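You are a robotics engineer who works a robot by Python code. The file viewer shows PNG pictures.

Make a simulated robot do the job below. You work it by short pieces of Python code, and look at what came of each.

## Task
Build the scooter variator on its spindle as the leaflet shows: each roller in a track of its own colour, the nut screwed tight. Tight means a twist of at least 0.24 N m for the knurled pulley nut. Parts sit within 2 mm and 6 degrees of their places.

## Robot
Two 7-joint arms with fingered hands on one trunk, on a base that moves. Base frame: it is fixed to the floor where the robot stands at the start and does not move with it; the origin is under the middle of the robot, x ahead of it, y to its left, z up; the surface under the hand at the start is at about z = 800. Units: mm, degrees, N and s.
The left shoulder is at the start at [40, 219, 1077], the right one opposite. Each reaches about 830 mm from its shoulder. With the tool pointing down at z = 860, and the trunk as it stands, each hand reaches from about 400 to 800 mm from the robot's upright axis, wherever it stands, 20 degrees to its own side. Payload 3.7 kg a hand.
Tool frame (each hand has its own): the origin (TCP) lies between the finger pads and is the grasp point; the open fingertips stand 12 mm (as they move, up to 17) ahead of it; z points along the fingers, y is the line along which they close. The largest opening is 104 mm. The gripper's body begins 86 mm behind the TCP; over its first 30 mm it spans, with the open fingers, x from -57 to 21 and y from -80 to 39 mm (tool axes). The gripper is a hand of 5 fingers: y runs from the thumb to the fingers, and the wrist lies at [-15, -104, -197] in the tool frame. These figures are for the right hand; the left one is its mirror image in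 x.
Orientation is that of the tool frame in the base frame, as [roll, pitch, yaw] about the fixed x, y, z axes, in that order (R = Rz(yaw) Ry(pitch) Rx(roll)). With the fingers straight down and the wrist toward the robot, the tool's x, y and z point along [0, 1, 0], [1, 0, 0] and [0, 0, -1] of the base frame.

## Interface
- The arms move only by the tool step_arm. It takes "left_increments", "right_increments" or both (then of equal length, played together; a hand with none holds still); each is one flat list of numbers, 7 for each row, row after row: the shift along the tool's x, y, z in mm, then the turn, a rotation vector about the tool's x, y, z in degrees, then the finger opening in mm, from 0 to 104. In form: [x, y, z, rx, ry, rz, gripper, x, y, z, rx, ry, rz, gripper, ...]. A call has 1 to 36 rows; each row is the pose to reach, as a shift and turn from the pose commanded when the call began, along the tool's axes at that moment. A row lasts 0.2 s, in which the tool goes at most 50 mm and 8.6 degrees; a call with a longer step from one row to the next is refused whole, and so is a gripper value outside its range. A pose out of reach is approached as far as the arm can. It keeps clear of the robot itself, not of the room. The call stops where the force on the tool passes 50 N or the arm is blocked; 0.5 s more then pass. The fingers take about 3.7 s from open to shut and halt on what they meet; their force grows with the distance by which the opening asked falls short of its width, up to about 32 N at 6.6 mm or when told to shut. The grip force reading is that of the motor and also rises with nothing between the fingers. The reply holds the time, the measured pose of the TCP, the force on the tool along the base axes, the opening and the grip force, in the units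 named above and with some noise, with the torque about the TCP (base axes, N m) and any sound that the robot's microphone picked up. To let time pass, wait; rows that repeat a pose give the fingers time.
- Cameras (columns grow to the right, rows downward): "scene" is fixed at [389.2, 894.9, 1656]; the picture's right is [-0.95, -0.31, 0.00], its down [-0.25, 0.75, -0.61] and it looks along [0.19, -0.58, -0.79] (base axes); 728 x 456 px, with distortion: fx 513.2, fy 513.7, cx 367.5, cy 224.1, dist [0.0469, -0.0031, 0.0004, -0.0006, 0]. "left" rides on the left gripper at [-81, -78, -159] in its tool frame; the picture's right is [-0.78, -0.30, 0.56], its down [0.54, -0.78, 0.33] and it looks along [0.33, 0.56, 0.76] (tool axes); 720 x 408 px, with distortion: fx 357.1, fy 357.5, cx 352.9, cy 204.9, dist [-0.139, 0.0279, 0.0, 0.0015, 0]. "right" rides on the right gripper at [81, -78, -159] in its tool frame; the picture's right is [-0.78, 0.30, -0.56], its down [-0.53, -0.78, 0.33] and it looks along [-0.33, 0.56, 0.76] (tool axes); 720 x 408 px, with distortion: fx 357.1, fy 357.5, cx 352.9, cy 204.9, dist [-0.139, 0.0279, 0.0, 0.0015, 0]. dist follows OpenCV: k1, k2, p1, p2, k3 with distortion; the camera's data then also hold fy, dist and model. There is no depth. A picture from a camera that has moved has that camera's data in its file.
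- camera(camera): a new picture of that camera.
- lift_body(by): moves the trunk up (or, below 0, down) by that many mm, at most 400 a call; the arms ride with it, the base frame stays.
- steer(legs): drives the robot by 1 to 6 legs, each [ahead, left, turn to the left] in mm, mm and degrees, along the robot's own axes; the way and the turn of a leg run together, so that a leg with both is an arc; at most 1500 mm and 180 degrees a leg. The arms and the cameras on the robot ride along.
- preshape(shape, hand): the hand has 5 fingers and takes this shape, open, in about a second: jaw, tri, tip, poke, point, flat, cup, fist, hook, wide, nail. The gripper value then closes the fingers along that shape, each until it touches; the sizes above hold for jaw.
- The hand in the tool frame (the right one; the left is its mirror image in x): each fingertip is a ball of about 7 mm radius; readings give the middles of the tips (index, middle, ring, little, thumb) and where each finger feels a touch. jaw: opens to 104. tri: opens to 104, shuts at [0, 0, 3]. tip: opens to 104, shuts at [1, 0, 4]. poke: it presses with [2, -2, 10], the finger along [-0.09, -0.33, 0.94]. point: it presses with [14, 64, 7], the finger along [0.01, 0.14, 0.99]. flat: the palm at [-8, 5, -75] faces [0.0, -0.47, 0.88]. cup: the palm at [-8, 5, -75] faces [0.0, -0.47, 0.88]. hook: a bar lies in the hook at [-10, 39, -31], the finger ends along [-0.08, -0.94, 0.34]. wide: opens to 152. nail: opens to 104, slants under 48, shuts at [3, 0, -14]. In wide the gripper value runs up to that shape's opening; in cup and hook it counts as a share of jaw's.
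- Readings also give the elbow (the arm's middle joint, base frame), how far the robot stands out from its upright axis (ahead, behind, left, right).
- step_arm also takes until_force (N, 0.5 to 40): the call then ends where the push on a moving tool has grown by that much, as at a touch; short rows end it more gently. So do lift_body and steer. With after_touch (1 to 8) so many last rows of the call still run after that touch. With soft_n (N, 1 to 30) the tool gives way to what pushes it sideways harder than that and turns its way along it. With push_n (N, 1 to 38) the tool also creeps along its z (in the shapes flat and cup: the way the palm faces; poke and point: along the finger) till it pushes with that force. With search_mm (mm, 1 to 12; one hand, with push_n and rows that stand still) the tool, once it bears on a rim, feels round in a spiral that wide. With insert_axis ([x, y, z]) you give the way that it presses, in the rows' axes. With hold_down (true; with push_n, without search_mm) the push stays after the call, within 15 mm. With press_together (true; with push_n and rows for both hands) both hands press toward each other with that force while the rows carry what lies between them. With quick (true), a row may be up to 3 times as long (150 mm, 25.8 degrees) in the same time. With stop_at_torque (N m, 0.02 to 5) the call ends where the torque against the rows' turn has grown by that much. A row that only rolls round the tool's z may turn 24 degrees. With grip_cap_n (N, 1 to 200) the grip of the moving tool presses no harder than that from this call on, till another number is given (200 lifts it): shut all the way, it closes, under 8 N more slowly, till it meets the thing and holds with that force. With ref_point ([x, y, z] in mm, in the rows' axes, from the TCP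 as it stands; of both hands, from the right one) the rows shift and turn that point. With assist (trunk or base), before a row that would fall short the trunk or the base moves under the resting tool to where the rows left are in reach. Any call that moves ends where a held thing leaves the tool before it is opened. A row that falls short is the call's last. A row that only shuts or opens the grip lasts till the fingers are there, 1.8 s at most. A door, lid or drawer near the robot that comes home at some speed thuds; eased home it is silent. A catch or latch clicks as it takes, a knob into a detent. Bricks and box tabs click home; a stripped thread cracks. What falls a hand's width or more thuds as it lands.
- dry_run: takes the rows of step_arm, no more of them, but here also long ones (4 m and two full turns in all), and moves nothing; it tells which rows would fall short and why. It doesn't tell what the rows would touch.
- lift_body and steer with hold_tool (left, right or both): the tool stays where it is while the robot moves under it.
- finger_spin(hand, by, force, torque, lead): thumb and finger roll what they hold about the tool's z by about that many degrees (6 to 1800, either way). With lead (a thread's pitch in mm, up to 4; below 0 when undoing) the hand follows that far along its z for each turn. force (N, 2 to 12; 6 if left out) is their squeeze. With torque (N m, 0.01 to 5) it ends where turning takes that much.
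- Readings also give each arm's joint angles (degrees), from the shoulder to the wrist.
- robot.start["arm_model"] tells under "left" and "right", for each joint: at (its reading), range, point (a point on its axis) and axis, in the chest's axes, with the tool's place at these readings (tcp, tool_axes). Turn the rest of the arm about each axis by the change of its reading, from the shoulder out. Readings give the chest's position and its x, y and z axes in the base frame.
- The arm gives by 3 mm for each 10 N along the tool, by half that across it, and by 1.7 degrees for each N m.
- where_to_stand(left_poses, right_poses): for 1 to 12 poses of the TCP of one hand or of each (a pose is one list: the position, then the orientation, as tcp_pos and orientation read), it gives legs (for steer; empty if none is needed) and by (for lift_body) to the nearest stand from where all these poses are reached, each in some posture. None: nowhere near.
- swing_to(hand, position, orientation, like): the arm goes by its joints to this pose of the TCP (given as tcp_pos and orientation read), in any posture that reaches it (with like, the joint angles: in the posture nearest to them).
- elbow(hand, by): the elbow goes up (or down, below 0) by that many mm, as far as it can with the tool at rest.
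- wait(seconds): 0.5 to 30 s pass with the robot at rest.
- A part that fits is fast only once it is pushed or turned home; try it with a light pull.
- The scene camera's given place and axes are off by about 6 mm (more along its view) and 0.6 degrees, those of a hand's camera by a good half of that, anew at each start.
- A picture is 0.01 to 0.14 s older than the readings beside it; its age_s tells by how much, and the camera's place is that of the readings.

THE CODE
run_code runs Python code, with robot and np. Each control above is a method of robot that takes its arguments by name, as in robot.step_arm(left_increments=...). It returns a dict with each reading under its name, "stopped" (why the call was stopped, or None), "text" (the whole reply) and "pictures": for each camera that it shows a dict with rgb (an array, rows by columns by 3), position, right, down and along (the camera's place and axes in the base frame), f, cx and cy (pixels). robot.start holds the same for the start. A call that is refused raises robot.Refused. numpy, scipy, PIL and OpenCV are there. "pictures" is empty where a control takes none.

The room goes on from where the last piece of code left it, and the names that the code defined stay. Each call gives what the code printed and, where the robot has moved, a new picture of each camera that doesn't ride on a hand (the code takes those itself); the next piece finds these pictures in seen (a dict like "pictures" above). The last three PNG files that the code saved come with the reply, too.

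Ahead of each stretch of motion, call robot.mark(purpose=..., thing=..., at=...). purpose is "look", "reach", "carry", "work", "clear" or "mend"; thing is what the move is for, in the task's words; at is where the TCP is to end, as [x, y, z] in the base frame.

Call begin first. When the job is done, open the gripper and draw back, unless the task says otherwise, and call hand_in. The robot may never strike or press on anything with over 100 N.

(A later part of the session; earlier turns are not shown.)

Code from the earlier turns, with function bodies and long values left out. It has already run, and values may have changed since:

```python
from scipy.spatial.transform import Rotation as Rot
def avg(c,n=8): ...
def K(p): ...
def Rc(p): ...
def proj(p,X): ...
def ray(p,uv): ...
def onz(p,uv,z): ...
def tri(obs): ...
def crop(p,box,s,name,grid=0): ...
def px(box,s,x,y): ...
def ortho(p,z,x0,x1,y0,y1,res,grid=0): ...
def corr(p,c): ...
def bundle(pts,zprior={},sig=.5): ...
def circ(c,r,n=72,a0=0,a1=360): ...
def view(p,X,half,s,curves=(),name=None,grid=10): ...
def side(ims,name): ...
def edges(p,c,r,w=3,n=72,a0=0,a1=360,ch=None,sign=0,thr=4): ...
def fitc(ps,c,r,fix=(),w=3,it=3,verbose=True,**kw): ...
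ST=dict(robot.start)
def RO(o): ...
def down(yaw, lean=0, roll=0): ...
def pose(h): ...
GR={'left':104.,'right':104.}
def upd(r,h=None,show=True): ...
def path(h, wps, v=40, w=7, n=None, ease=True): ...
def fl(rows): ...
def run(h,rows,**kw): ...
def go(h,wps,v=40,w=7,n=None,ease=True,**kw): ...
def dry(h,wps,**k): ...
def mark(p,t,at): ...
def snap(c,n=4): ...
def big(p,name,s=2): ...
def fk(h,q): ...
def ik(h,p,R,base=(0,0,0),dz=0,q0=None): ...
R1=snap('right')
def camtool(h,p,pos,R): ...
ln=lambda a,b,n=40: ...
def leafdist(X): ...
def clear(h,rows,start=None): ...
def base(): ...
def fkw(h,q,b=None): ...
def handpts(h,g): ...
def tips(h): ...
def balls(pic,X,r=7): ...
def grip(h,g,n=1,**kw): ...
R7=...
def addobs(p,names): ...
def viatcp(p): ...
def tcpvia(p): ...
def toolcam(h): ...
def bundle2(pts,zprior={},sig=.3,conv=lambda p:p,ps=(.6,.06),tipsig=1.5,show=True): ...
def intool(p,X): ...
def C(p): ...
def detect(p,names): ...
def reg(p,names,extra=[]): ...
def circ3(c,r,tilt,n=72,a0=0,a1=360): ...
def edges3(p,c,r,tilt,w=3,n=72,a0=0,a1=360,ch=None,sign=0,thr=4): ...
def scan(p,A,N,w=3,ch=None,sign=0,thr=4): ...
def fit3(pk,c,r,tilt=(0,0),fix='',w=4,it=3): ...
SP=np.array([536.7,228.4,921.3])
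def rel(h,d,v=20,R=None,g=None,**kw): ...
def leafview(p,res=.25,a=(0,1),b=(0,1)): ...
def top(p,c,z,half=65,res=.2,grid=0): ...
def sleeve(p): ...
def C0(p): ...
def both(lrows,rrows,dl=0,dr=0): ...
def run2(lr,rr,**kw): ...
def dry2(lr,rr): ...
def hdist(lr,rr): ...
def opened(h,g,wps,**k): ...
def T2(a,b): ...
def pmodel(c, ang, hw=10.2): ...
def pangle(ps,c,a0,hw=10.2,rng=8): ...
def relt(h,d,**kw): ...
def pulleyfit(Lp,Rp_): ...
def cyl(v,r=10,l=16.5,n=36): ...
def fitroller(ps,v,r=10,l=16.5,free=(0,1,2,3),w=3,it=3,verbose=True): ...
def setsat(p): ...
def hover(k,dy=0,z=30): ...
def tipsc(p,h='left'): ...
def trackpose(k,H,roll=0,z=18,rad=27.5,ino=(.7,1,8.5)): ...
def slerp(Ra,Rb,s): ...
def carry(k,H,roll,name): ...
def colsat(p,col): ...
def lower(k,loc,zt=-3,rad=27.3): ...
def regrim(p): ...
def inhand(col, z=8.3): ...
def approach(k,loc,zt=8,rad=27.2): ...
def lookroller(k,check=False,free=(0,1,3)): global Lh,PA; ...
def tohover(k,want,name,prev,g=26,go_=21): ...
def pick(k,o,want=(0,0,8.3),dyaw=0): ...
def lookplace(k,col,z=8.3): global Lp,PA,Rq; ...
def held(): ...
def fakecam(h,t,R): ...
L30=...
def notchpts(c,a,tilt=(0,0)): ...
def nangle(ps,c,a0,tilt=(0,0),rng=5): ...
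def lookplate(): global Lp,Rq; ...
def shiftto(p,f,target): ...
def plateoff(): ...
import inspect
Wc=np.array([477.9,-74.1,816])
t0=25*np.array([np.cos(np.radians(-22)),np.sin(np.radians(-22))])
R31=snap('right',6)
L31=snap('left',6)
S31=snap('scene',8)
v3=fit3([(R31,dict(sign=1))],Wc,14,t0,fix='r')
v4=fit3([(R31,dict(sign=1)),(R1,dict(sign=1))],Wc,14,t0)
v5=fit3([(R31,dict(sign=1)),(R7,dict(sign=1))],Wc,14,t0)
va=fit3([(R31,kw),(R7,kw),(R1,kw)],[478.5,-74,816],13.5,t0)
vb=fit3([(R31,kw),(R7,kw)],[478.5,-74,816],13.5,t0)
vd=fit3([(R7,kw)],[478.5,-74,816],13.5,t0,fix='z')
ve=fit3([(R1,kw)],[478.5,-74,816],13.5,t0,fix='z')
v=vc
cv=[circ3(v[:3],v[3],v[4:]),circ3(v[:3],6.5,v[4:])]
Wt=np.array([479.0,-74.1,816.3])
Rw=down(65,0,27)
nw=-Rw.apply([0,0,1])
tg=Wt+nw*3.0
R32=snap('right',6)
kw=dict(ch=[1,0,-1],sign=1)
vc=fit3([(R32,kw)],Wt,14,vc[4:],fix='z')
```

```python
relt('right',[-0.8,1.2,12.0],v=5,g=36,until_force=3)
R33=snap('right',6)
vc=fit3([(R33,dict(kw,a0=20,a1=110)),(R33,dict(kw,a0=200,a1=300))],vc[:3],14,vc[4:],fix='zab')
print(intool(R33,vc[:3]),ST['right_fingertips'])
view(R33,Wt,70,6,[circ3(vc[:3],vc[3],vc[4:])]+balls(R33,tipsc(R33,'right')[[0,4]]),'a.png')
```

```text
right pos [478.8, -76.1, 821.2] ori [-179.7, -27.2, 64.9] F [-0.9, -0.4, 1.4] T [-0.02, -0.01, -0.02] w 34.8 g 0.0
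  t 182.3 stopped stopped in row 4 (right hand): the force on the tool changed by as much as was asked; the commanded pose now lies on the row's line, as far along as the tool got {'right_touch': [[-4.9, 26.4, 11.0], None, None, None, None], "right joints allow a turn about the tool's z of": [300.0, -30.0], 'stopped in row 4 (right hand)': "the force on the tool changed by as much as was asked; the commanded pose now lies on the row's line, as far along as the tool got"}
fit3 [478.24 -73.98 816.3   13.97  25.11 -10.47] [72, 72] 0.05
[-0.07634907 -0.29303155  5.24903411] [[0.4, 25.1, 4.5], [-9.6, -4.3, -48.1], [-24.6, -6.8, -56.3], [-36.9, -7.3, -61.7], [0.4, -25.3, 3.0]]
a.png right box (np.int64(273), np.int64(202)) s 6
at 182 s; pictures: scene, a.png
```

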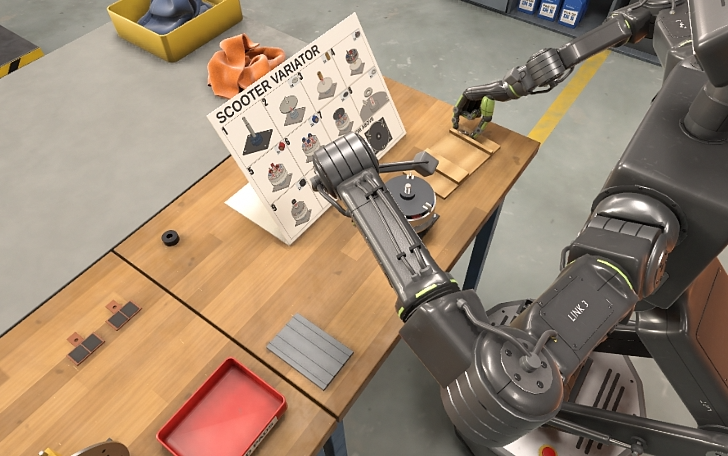

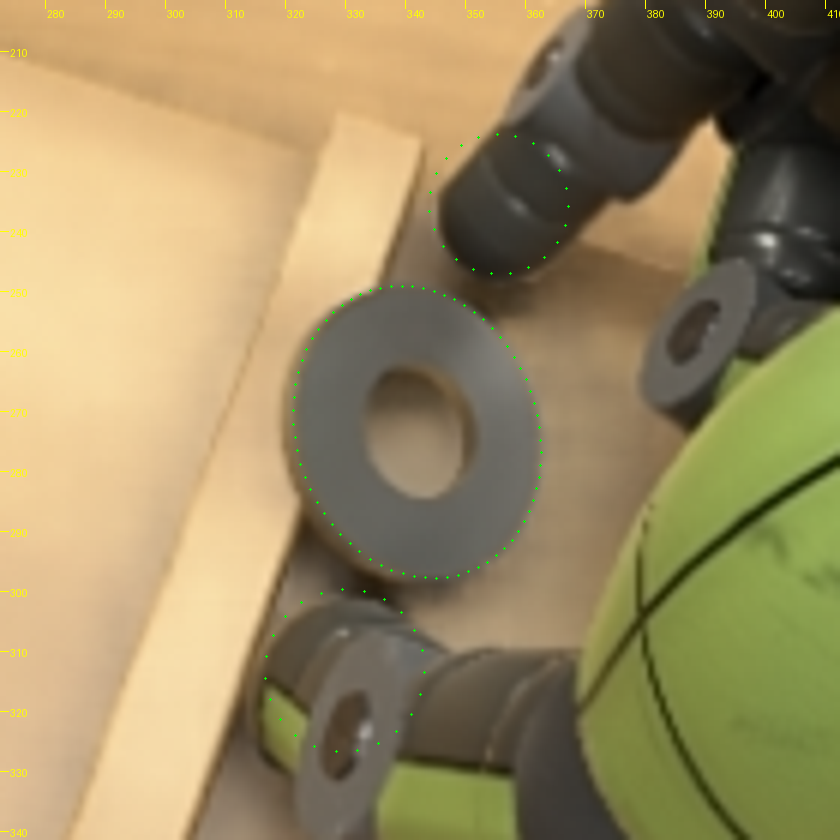

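```python
grip('right',0,n=2,grip_cap_n=5)
R34=snap('right',6)
vg=fit3([(R34,kw)],[477.9,-74,817.8],14,vc[4:],fix='z')
print(intool(R34,vg[:3]),ST['right_fingertips'])
view(R34,Wt,70,6,[circ3(vg[:3],vg[3],vg[4:])],'a.png')
```

```text
right pos [478.6, -76.2, 821.3] ori [-179.6, -27.2, 64.8] F [-0.3, -1.1, 0.7] T [0.01, 0.02, -0.01] w 21.0 g 2.7
  t 183.7 stopped None {'left_mean force': [0.16, -0.25, 0.08], 'right_mean force': [0.23, -0.42, 1.21], 'right_touch': [[0.0, 12.4, 4.8], None, None, None, [1.6, -15.3, 5.2]], "right joints allow a turn about the tool's z of": [300.0, -30.0]}
fit3 [476.11 -73.14 817.8   13.95  25.32 -12.27] [52] 0.06
[ 0.54964496 -2.52097426  4.05053081] [[0.9, 16.0, 5.4], [-8.7, -3.9, -52.1], [-24.2, -7.6, -60.1], [-35.9, -8.0, -66.1], [0.0, -20.7, 2.3]]
a.png right box (np.int64(273), np.int64(202)) s 6
at 184 s; pictures: scene, a.png
```

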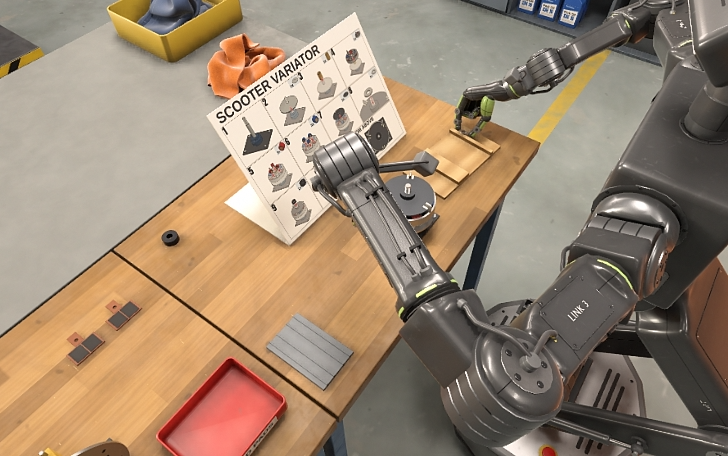

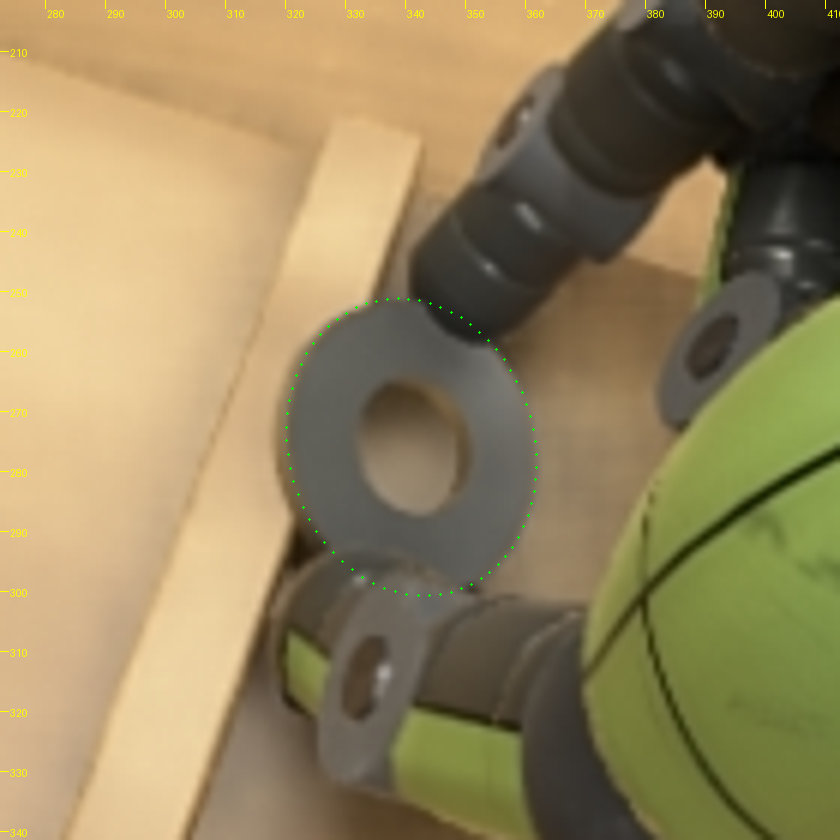

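```python
Rs=down(90); wt=np.array([0.6,-2.3,4.0]); tgt=SP-Rs.apply(wt)+[0,0,15]
p0,R0=pose('right')
wps=[(p0+nw*14,R0,0),(p0+nw*30+[0,10,30],slerp(R0,Rs,.15),0),([505,90,955],slerp(R0,Rs,.8),0),(tgt+[-3,-20,12],Rs,0),(tgt,Rs,0)]
rows=path('right',wps,v=26); print(len(rows),clear('right',rows),robot.dry_run(right_increments=fl(rows))['text'])
mark('carry','washer',tgt-[0,0,24])
run('right',rows)
R35=snap('right',6); L35=snap('left',6)
print(ST['right_fingertips'])
side([view(R35,SP,70,6,[circ(SP,5)]),view(L35,SP,52,8,[circ(SP,5)])],'a.png')
```

```text
17 [124. 132. 142. 147. 150. 154. 161. 165. 169. 174. 176. 177. 178. 179.
 180. 180. 178.] every row is in reach
right fingertips at the last pose, as now bent (base frame): [[555.0, 228.0, 935.0], [534.0, 218.0, 991.0], [531.0, 203.0, 999.0], [530.0, 192.0, 1005.0], [517.0, 227.0, 936.0]]
right pos [473.7, -77.7, 870.5] ori [179.4, -23.9, 68.5] F [0.4, 0.0, -0.5] T [0.04, 0.0, 0.01] w 6.3 g 0.0
  t 184.6 stopped stopped in row 3 (right hand): the held thing left the tool; the commanded pose is now the measured one {"right joints allow a turn about the tool's z of": [310.0, -30.0], 'stopped in row 3 (right hand)': 'the held thing left the tool; the commanded pose is now the measured one'}
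[[1.2, 10.5, 5.5], [-7.4, -3.9, -46.6], [-23.9, -7.4, -55.7], [-35.6, -9.1, -62.5], [0.9, -13.9, 3.5]]
None right box (np.int64(-690), np.int64(-49)) s 6
None left box (np.int64(423), np.int64(42)) s 8
at 185 s; pictures: scene, a.png
```

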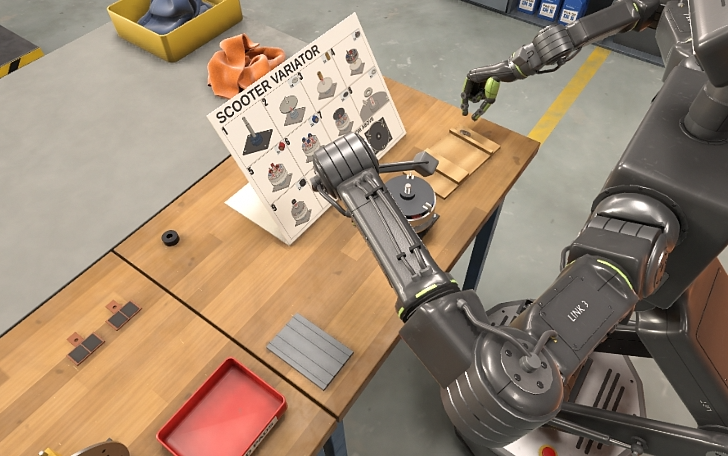

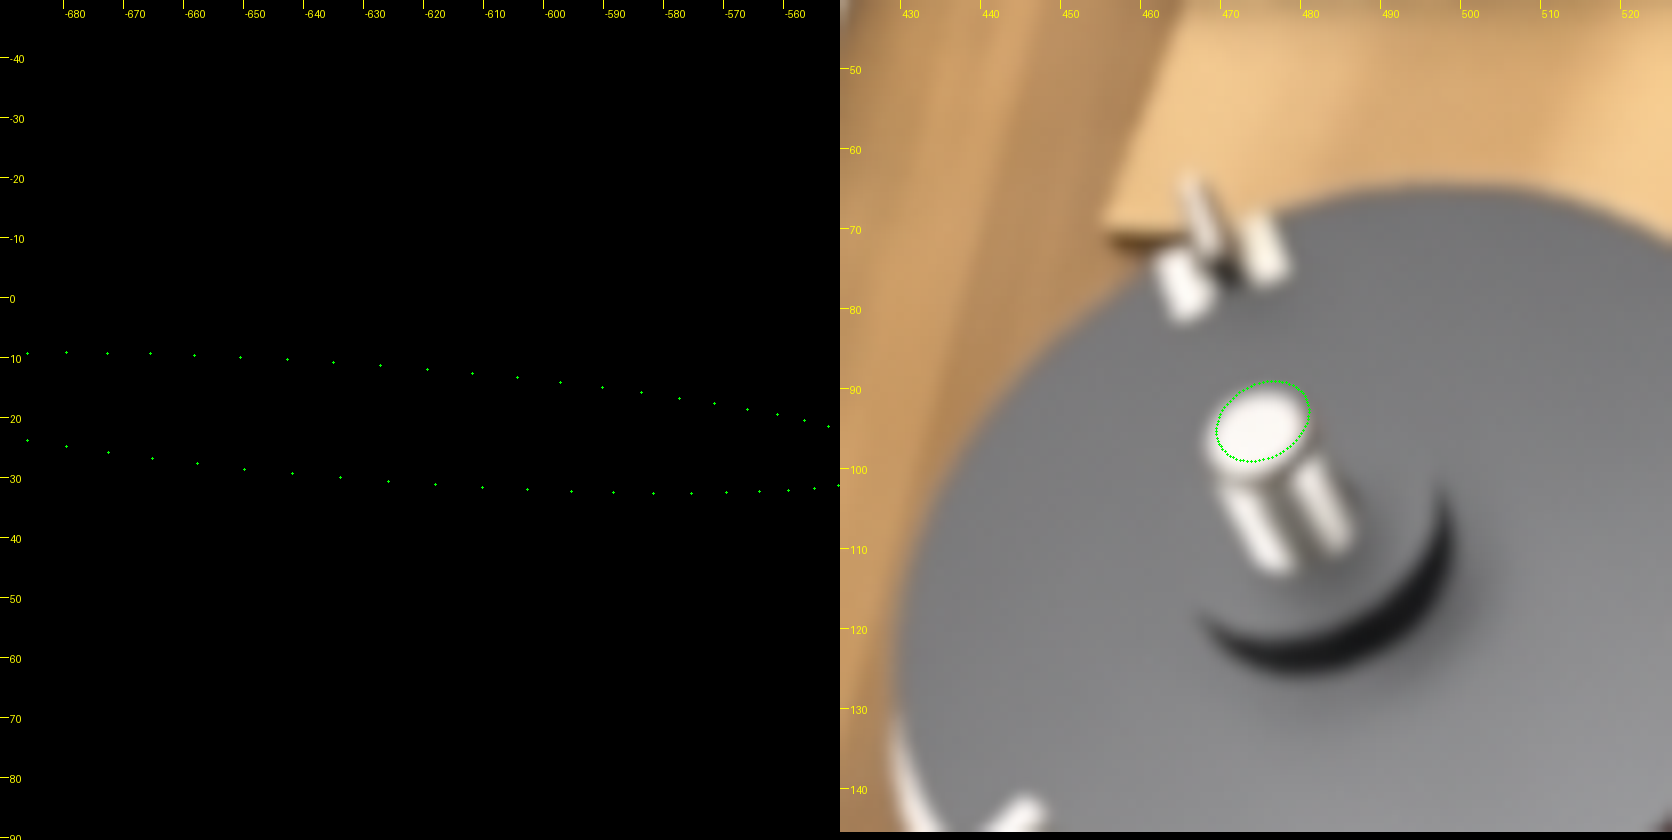

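```python
S35=snap('scene',8); R35=snap('right',6)
side([view(R35,Wt,70,6,[circ3(vg[:3],vg[3],vg[4:])]),view(S35,Wt,21,20,[circ3(vg[:3],vg[3],vg[4:])])],'a.png')
```

```text
None right box (np.int64(256), np.int64(222)) s 6
None scene box (np.int64(442), np.int64(111)) s 20
at 185 s; pictures: a.png
```

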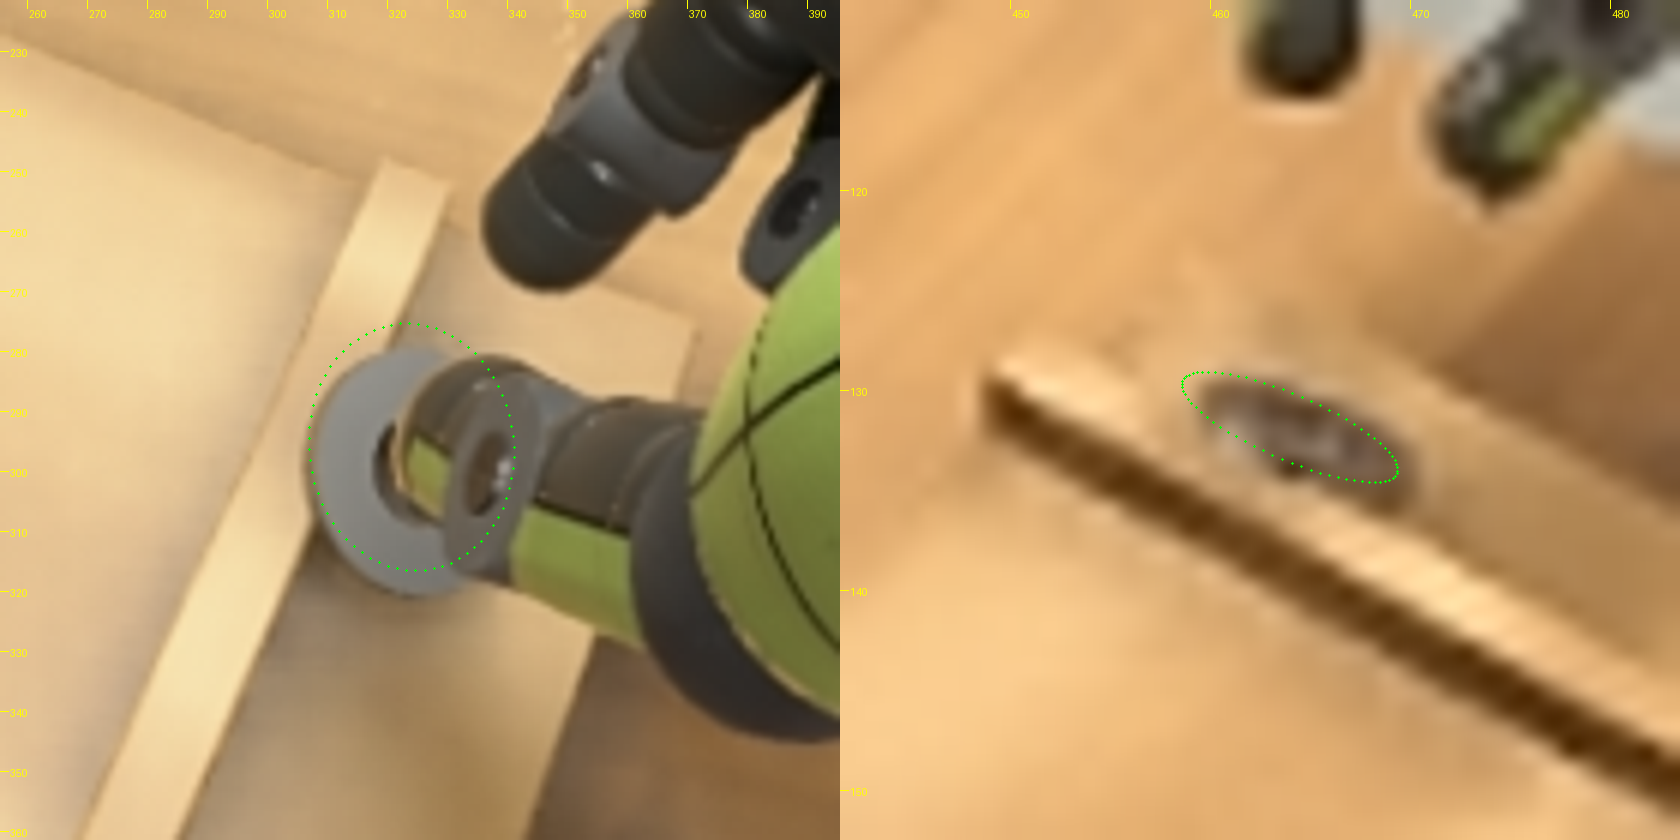

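```python
vg=fit3([(R35,dict(kw,a0=10,a1=170))],[473.3,-73.2,817.6],14,vc[4:],fix='zrab')
Wt=vg[:3].copy(); Rw=down(66,0,26.5)*Rot.from_euler('x',-4,degrees=True); nw=-down(66,0,26.5).apply([0,0,1])
print(Rw.apply([[.6,17,5.2],[.4,-21,2.8]]))
tg=Wt-Rw.apply([.3,-1.5,2.6])
mark('mend','washer',tg)
go('right',[(tg+nw*11,Rw,38)],n=7)
R36=snap('right',6)
vg=fit3([(R36,kw)],Wt,14,vg[4:],fix='z'); print(np.hypot(*vg[4:]),np.degrees(np.arctan2(vg[5],vg[4])))
print(intool(R36,vg[:3]),ST['right_fingertips'])
view(R36,Wt,70,6,[circ3(vg[:3],vg[3],vg[4:])],'a.png')
```

```text
fit3 [473.28 -73.66 817.6   14.    25.11 -10.47] [72] 0.07
[[ 16.7684244   -4.92359027  -3.313337  ]
 [-18.04091424  10.50392619  -3.63220982]]
right pos [471.2, -81.3, 829.1] ori [176.2, -26.8, 65.9] F [0.1, 0.5, -0.6] T [0.02, -0.01, 0.01] w 34.4 g 0.1
  t 186.6 stopped None {"right joints allow a turn about the tool's z of": [300.0, -40.0]}
fit3 [473.15 -72.18 817.6   13.75  23.54  -9.96] [69] 0.06
25.559760095972493 -22.935067242059507
[ 2.3067889  -3.34872825 13.09700818] [[-0.2, 26.5, 4.1], [-7.4, -3.9, -46.6], [-24.2, -7.2, -55.3], [-35.6, -9.1, -62.5], [-0.1, -26.7, 3.0]]
a.png right box (np.int64(263), np.int64(208)) s 6
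at 187 s; pictures: scene, a.png
```

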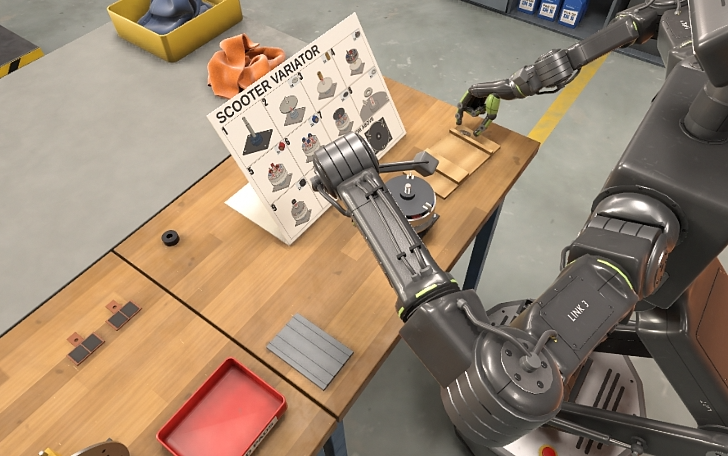

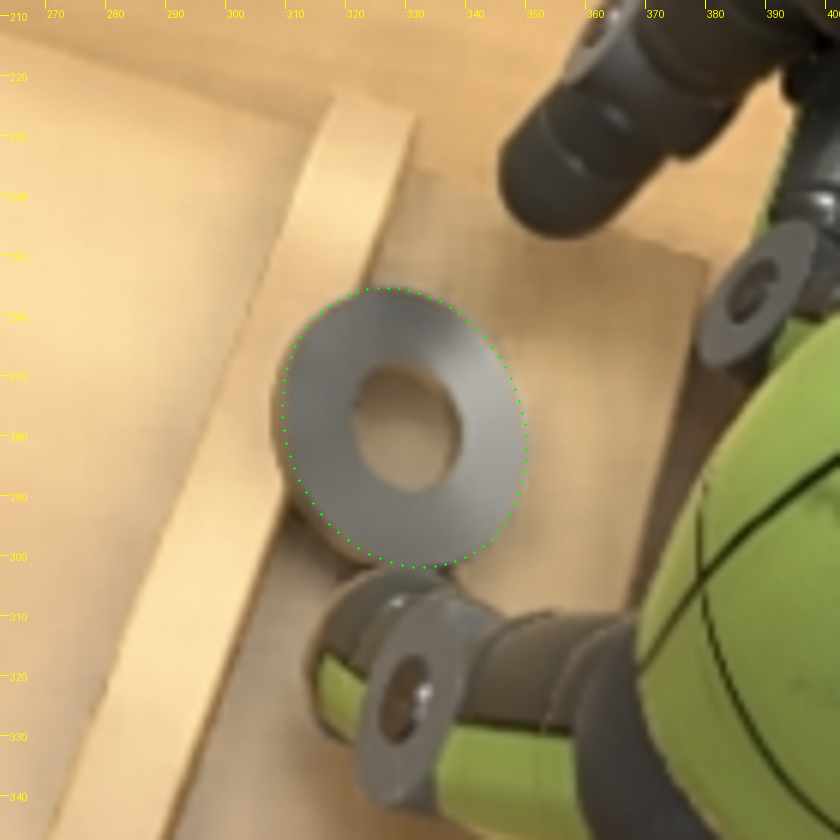

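```python
relt('right',[1.4,-1.3,13.8],n=6,ease=False,g=34,until_force=5)
def lookw(z0,fix='z'):
    global vg
    p=snap('right',6); vg=fit3([(p,kw)],z0,13.88,vg[4:],fix=fix)
    o=C(p)['position']; X=o+(vg[:3]-o)*13.88/vg[3]
    n=Rot.from_rotvec([*vg[4:],0],degrees=True).apply([0,0,1])
    print('washer',X.round(1),'in tool',intool(p,X).round(1),'normal in tool',tcpvia(p)[1].inv().apply(n).round(3),ST['right_fingertips'][0],ST['right_fingertips'][4]); return p,X
R37,Xw=lookw(vg[:3])
view(R37,Wt,70,6,[circ3(vg[:3],vg[3],vg[4:])],'a.png')
```

```text
right pos [475.1, -76.2, 823.2] ori [176.2, -26.7, 66.0] F [-0.5, 0.2, 0.1] T [0.04, 0.02, -0.02] w 32.5 g 0.1
  t 188.5 stopped stopped in row 6 (right hand): the force on the tool changed by as much as was asked; the commanded pose now lies on the row's line, as far along as the tool got {'right_touch': [None, None, None, None, [-6.4, -27.3, 13.1]], "right joints allow a turn about the tool's z of": [300.0, -40.0], 'stopped in row 6 (right hand)': "the force on the tool changed by as much as was asked; the commanded pose now lies on the row's line, as far along as the tool got"}
fit3 [474.72 -73.55 817.6   13.9   23.63 -10.46] [71] 0.06
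washer [474.6 -73.5 817.9] in tool [-1.  -2.2  5.3] normal in tool [ 0.017  0.067 -0.998] [-0.2, 24.1, 3.6] [-0.4, -24.7, 2.5]
a.png right box (np.int64(274), np.int64(209)) s 6
at 188 s; pictures: scene, a.png
```

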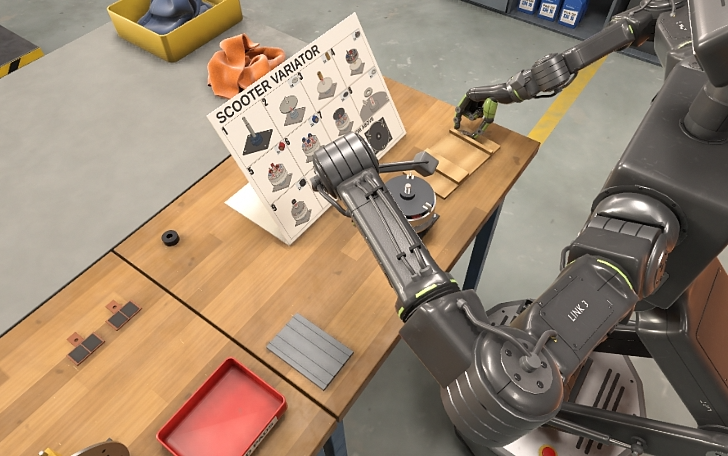

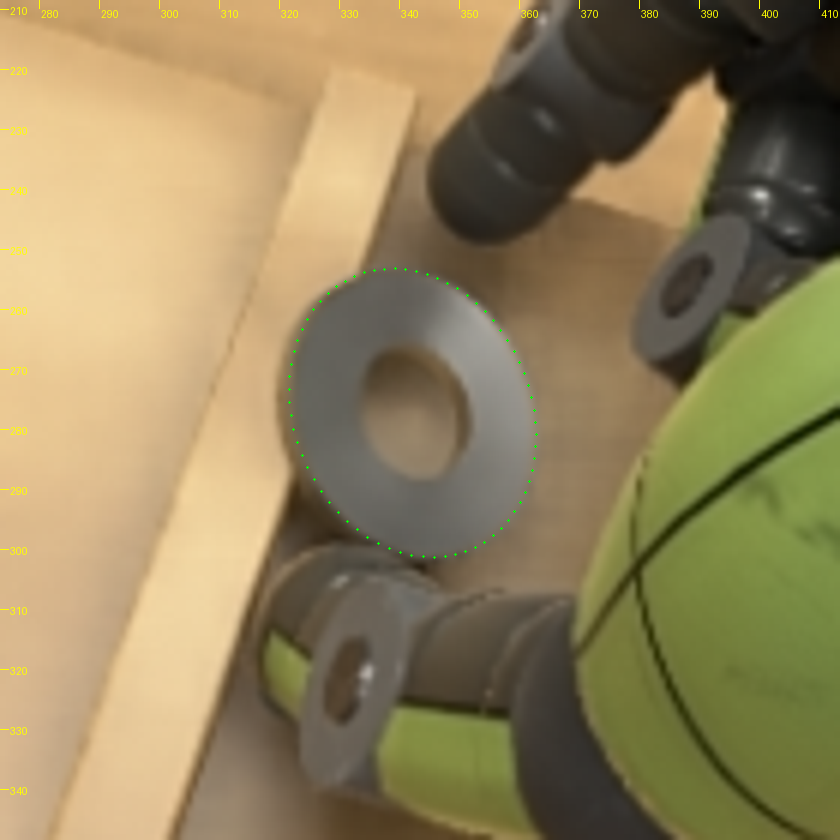

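```python
Rw=down(66,0,26); nw=-Rw.apply([0,0,1])
mark('mend','washer',Xw-nw*10)
rel('right',nw*13,R=Rw,n=3)
upd(robot.preshape(shape='nail',hand='right'),'right'); GR['right']=ST['right_width']; print(ST['right_fingertips'])
grip('right',40); print(ST['right_fingertips'])
R38,Xw=lookw(vg[:3]); S38=snap('scene',12)
tp=tipsc(R38,'right')[[0,4]]
side([view(R38,tp.mean(0),75,6,balls(R38,tp)),view(S38,tp.mean(0),25,18,balls(S38,tp))],'a.png')
```

```text
right pos [472.8, -79.1, 833.8] ori [179.9, -26.2, 66.1] F [0.0, 0.0, -0.2] T [0.0, 0.0, -0.05] w 32.6 g 0.1
  t 189.4 stopped None {"right joints allow a turn about the tool's z of": [300.0, -30.0]}
right pos [472.7, -79.1, 833.6] ori [179.9, -26.2, 66.1] F [0.2, 0.3, 0.4] T [0.0, 0.02, -0.04] w 99.3 g 0.0
  t 190.3 stopped None {}
[[0.6, 58.6, 2.1], [-7.4, -3.9, -46.6], [-24.2, -7.2, -55.3], [-35.6, -9.1, -62.5], [0.1, -57.9, 2.5]]
right pos [472.8, -79.1, 833.7] ori [179.9, -26.2, 66.1] F [0.3, 0.1, -0.2] T [-0.02, 0.03, 0.05] w 41.5 g 0.1
  t 191.8 stopped None {'left_mean force': [-0.04, 0.16, 0.08], 'right_mean force': [-0.07, 0.07, 0.03], "right joints allow a turn about the tool's z of": [300.0, -30.0]}
[[0.2, 27.5, -13.7], [-8.6, -4.2, -48.8], [-25.6, -6.4, -57.1], [-36.6, -8.1, -63.1], [1.7, -26.8, -15.1]]
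fit3 [474.   -72.27 817.6   13.81  23.3  -10.15] [67] 0.07
washer [474.4 -72.4 816.6] in tool [-1.1 -0.8 18.1] normal in tool [ 0.015  0.004 -1.   ] [0.2, 27.5, -13.7] [1.7, -26.8, -15.1]
None right box (np.int64(287), np.int64(189)) s 6
None scene box (np.int64(444), np.int64(95)) s 18
at 192 s; pictures: scene, a.png
```

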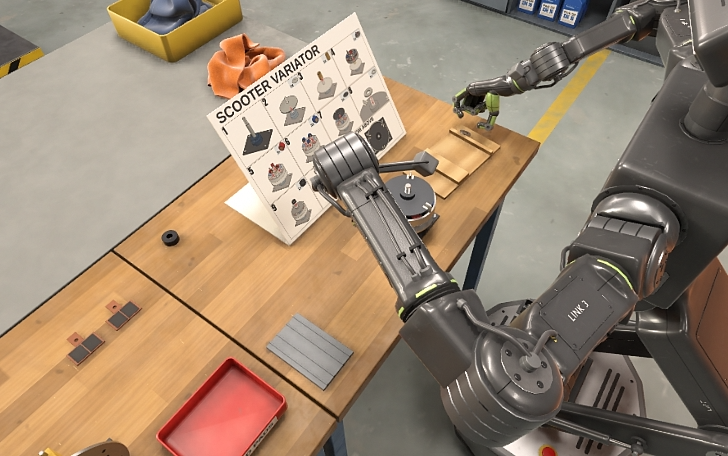

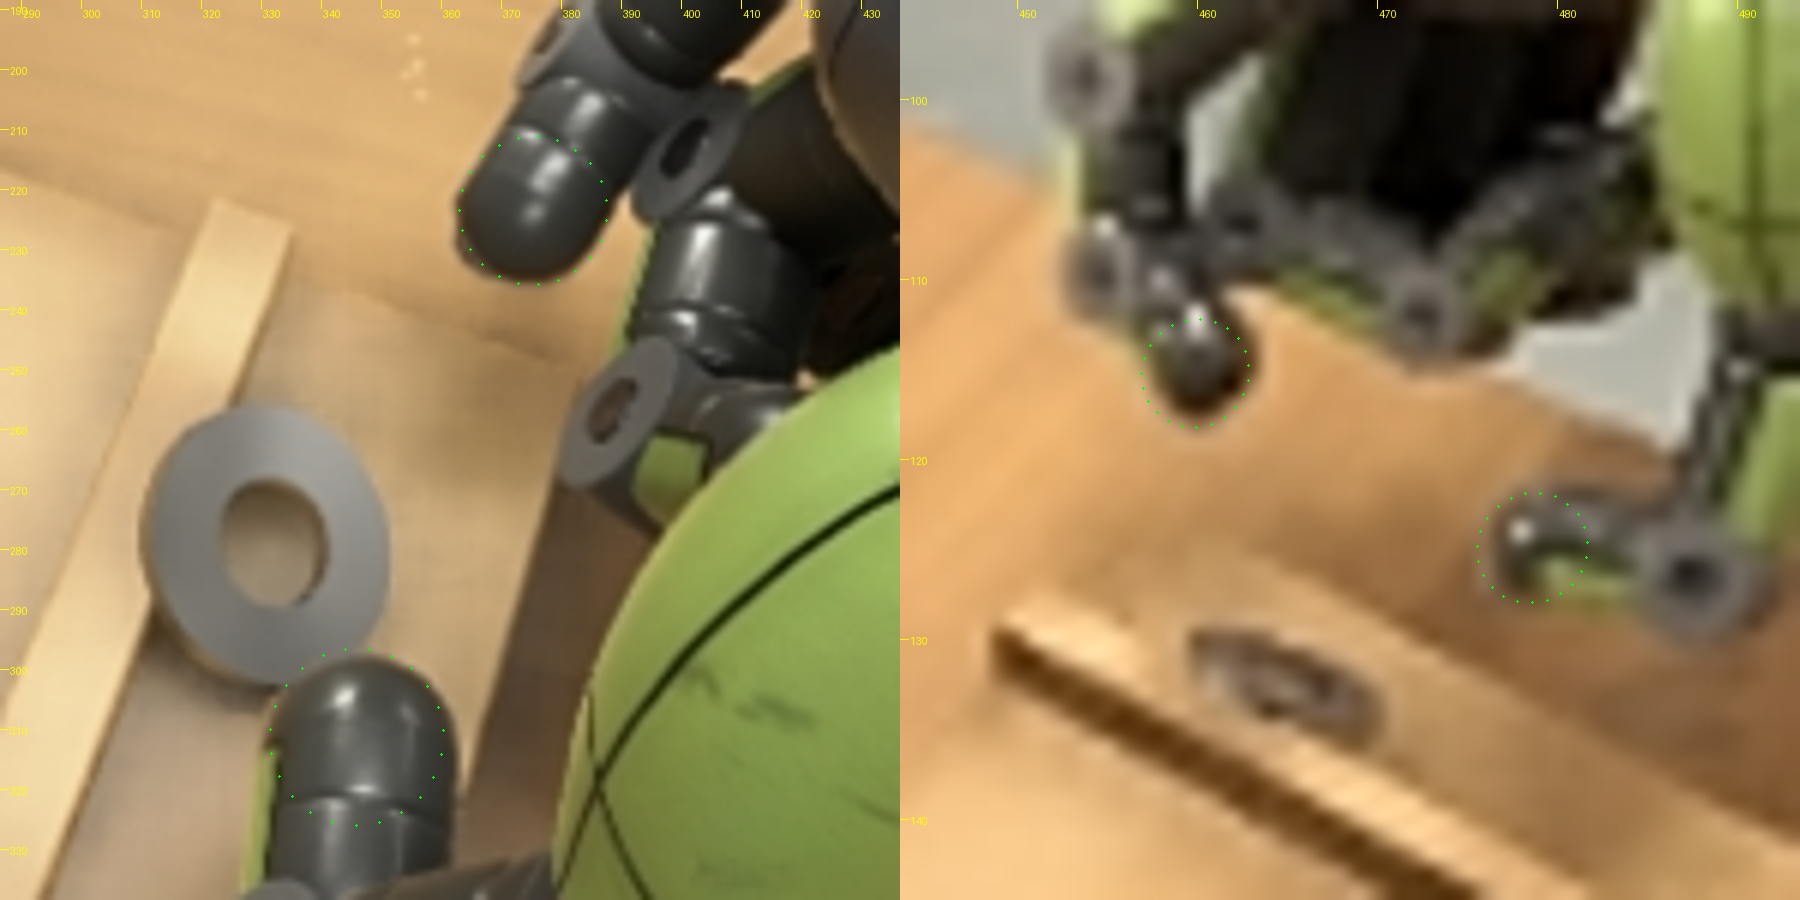

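```python
relt('right',[-2.0,-1.1,34.5],n=8,until_force=3)
R39,Xw=lookw(vg[:3]); S39=snap('scene',12)
tp=tipsc(R39,'right')[[0,4]]; print(tp)
side([view(R39,tp.mean(0),75,6,balls(R39,tp)),view(S39,tp.mean(0),25,18)],'a.png')
```

```text
right pos [475.2, -68.7, 802.7] ori [179.9, -26.2, 66.1] F [-0.3, -0.2, 0.4] T [0.02, 0.01, 0.01] w 40.9 g 0.1
  t 194.2 stopped stopped in row 8 (right hand): the force on the tool changed by as much as was asked; the commanded pose now lies on the row's line, as far along as the tool got {"right joints allow a turn about the tool's z of": [300.0, -40.0], 'stopped in row 8 (right hand)': "the force on the tool changed by as much as was asked; the commanded pose now lies on the row's line, as far along as the tool got"}
fit3 [473.81 -73.93 817.6   14.05  24.45  -9.84] [67] 0.06
washer [472.9 -73.4 819.7] in tool [  3.   -1.1 -16.1] normal in tool [-0.005  0.018 -1.   ] [0.2, 27.5, -13.7] [0.6, -28.7, -14.7]
[[498.48586455 -86.39141538 816.36090467]
 [447.10721778 -63.61195009 817.32558969]]
None right box (np.int64(287), np.int64(191)) s 6
None scene box (np.int64(440), np.int64(107)) s 18
at 194 s; pictures: scene, a.png
```

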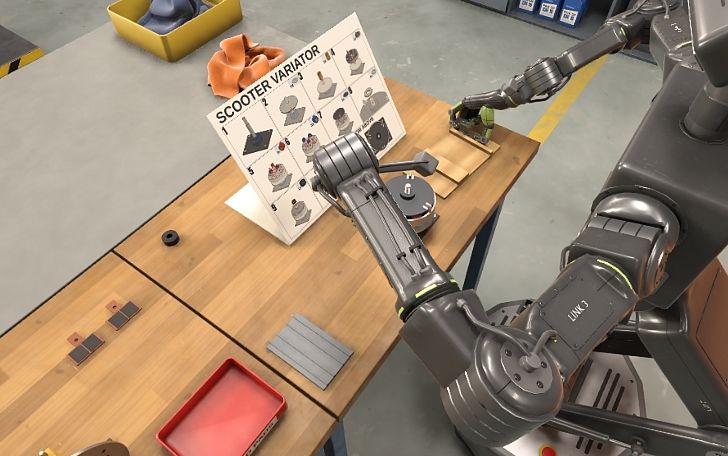

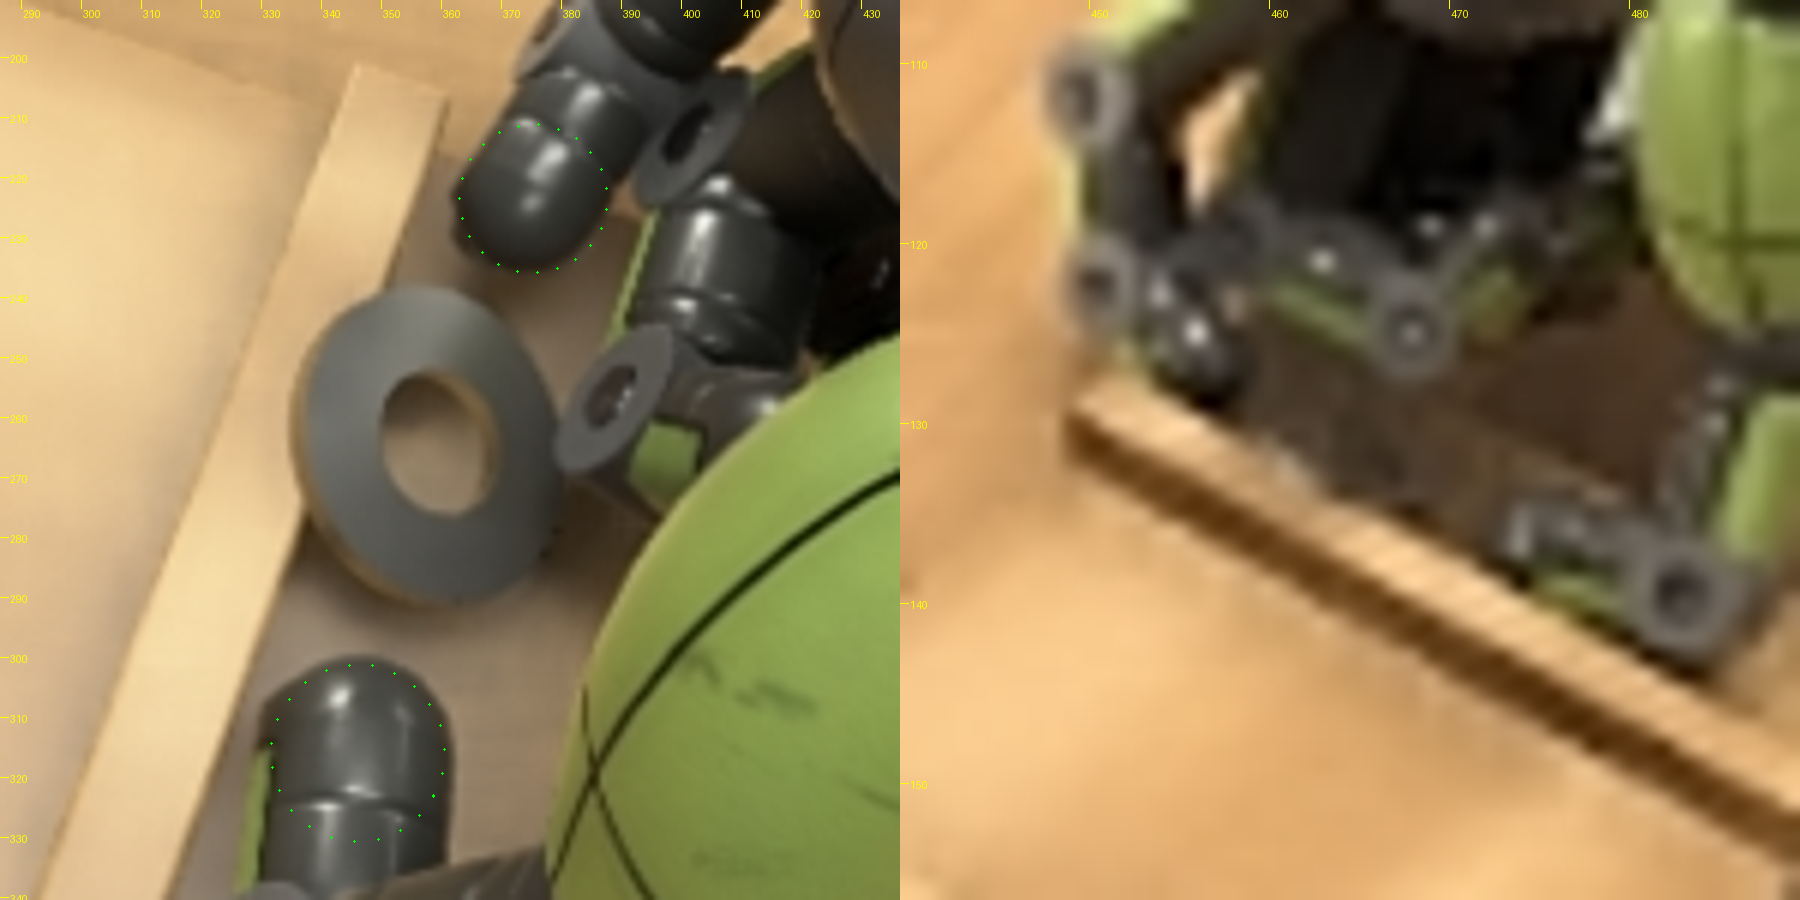

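```python
run('right',[[0.7,0,0.4,0,0,0,0]]*2,grip_cap_n=4,push_n=3)
R40,Xw=lookw(vg[:3])
tp=tipsc(R40,'right')[[0,4]]; print(tp)
view(R40,tp.mean(0),60,7,[],'a.png')
```

```text
right pos [475.4, -67.4, 802.9] ori [179.9, -26.2, 66.1] F [-1.0, -0.9, 2.6] T [0.0, 0.04, -0.02] w 21.9 g 3.8
  t 196.0 stopped None {'right_touch': [[3.3, 12.3, -12.9], None, None, None, [2.0, -15.9, -13.0]], "right joints allow a turn about the tool's z of": [300.0, -40.0]}
fit3 [470.86 -71.89 817.6   13.96  26.17 -11.21] [43] 0.05
washer [470.5 -71.7 818.6] in tool [  2.6  -2.3 -16.7] normal in tool [-0.04   0.009 -0.999] [2.7, 18.7, -12.6] [2.3, -20.1, -15.7]
[[490.4533553  -78.43776562 815.00813071]
 [454.30556121 -64.21539699 817.51236971]]
a.png right box (np.int64(299), np.int64(205)) s 7
at 196 s; pictures: scene, a.png
```

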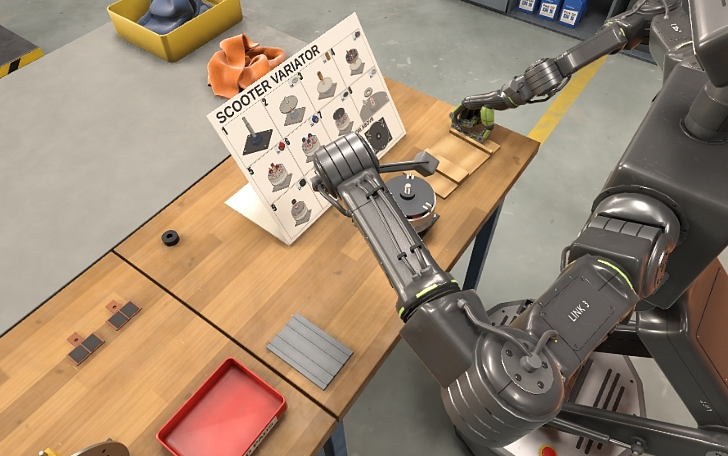

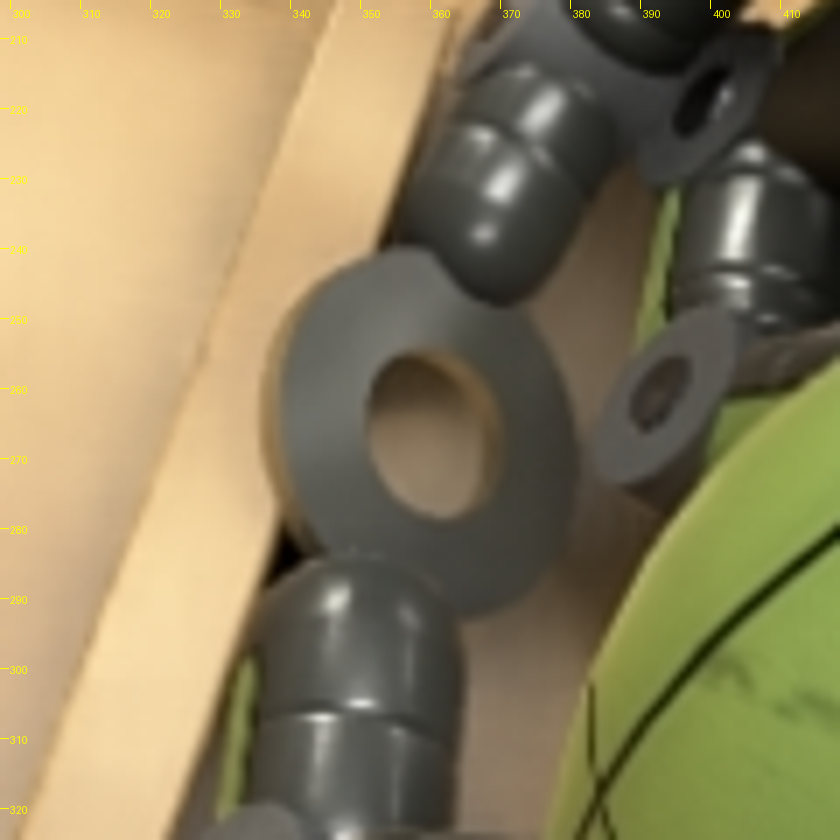

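```python
mark('carry','washer',SP+[0,0,-22])
rel('right',nw*5+[0,0,8],n=3)
R41,Xw=lookw(vg[:3]+nw*5+[0,0,8])
view(R41,Xw,60,7,[circ3(vg[:3],vg[3],vg[4:])],'a.png')
```

```text
right pos [474.2, -71.4, 813.6] ori [179.9, -26.2, 66.1] F [0.2, 0.4, -0.3] T [0.0, 0.01, 0.01] w 20.5 g 3.3
  t 197.0 stopped None {'right_touch': [[2.8, 12.2, -13.1], None, None, None, [3.9, -15.2, -8.7]], "right joints allow a turn about the tool's z of": [300.0, -30.0]}
fit3 [469.24 -72.61 830.09  13.48  23.33 -20.28] [51] 0.05
washer [471.2 -73.7 825.1] in tool [  1.6  -2.5 -11.7] normal in tool [-0.064 -0.15  -0.987] [2.7, 16.6, -14.3] [3.0, -20.2, -13.9]
a.png right box (np.int64(296), np.int64(209)) s 7
at 197 s; pictures: scene, a.png
```

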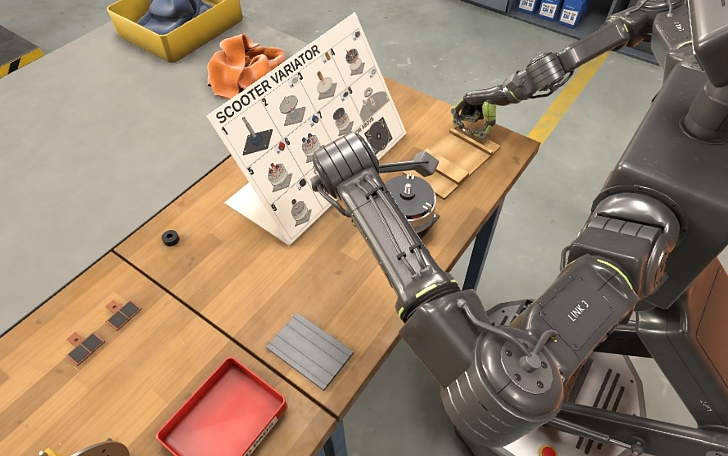

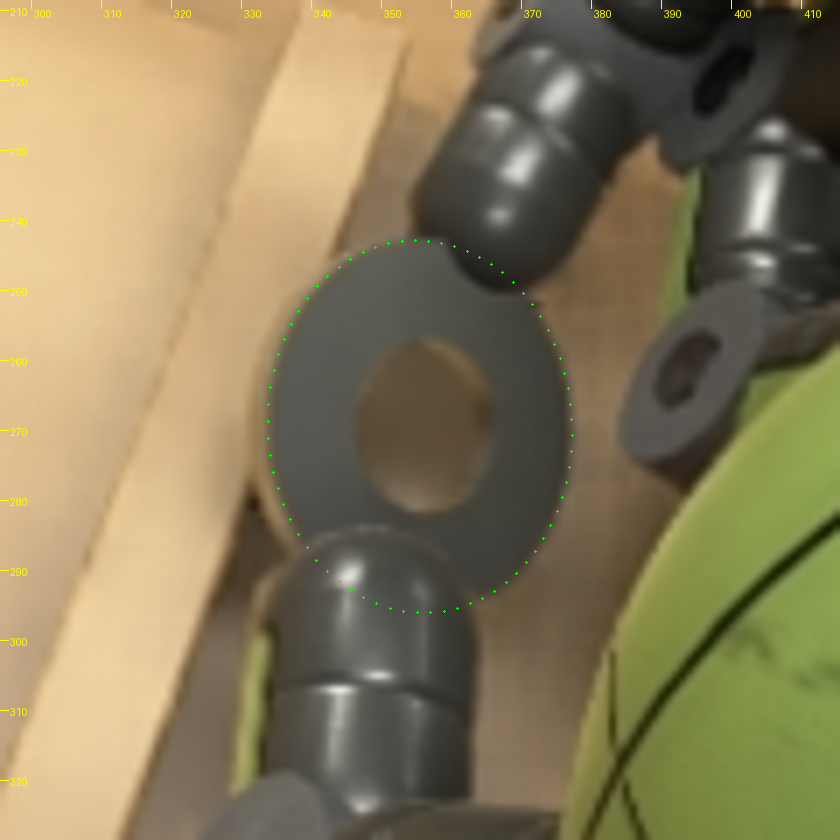

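```python
upd(robot.wait(seconds=1.0),'right')
R42,Xw=lookw(Xw)
view(R42,Xw,60,7,[circ3(vg[:3],vg[3],vg[4:])],'a.png')
```

```text
right pos [474.5, -71.4, 813.7] ori [179.9, -26.2, 66.1] F [0.0, 0.2, -0.4] T [-0.01, -0.02, 0.01] w 20.5 g 4.2
  t 198.0 stopped None {'left_mean force': [-0.11, -0.24, 0.09], 'right_mean force': [0.35, -0.15, 0.11], 'right_touch': [[3.0, 11.5, -12.7], None, None, None, [2.6, -14.5, -9.0]]}
fit3 [471.5  -73.75 825.13  13.9   23.34 -20.14] [51] 0.06
washer [471.4 -73.7 825.4] in tool [  1.7  -2.6 -11.8] normal in tool [-0.063 -0.148 -0.987] [2.7, 16.6, -14.3] [3.0, -20.2, -13.9]
a.png right box (np.int64(296), np.int64(209)) s 7
at 198 s; pictures: scene, a.png
```

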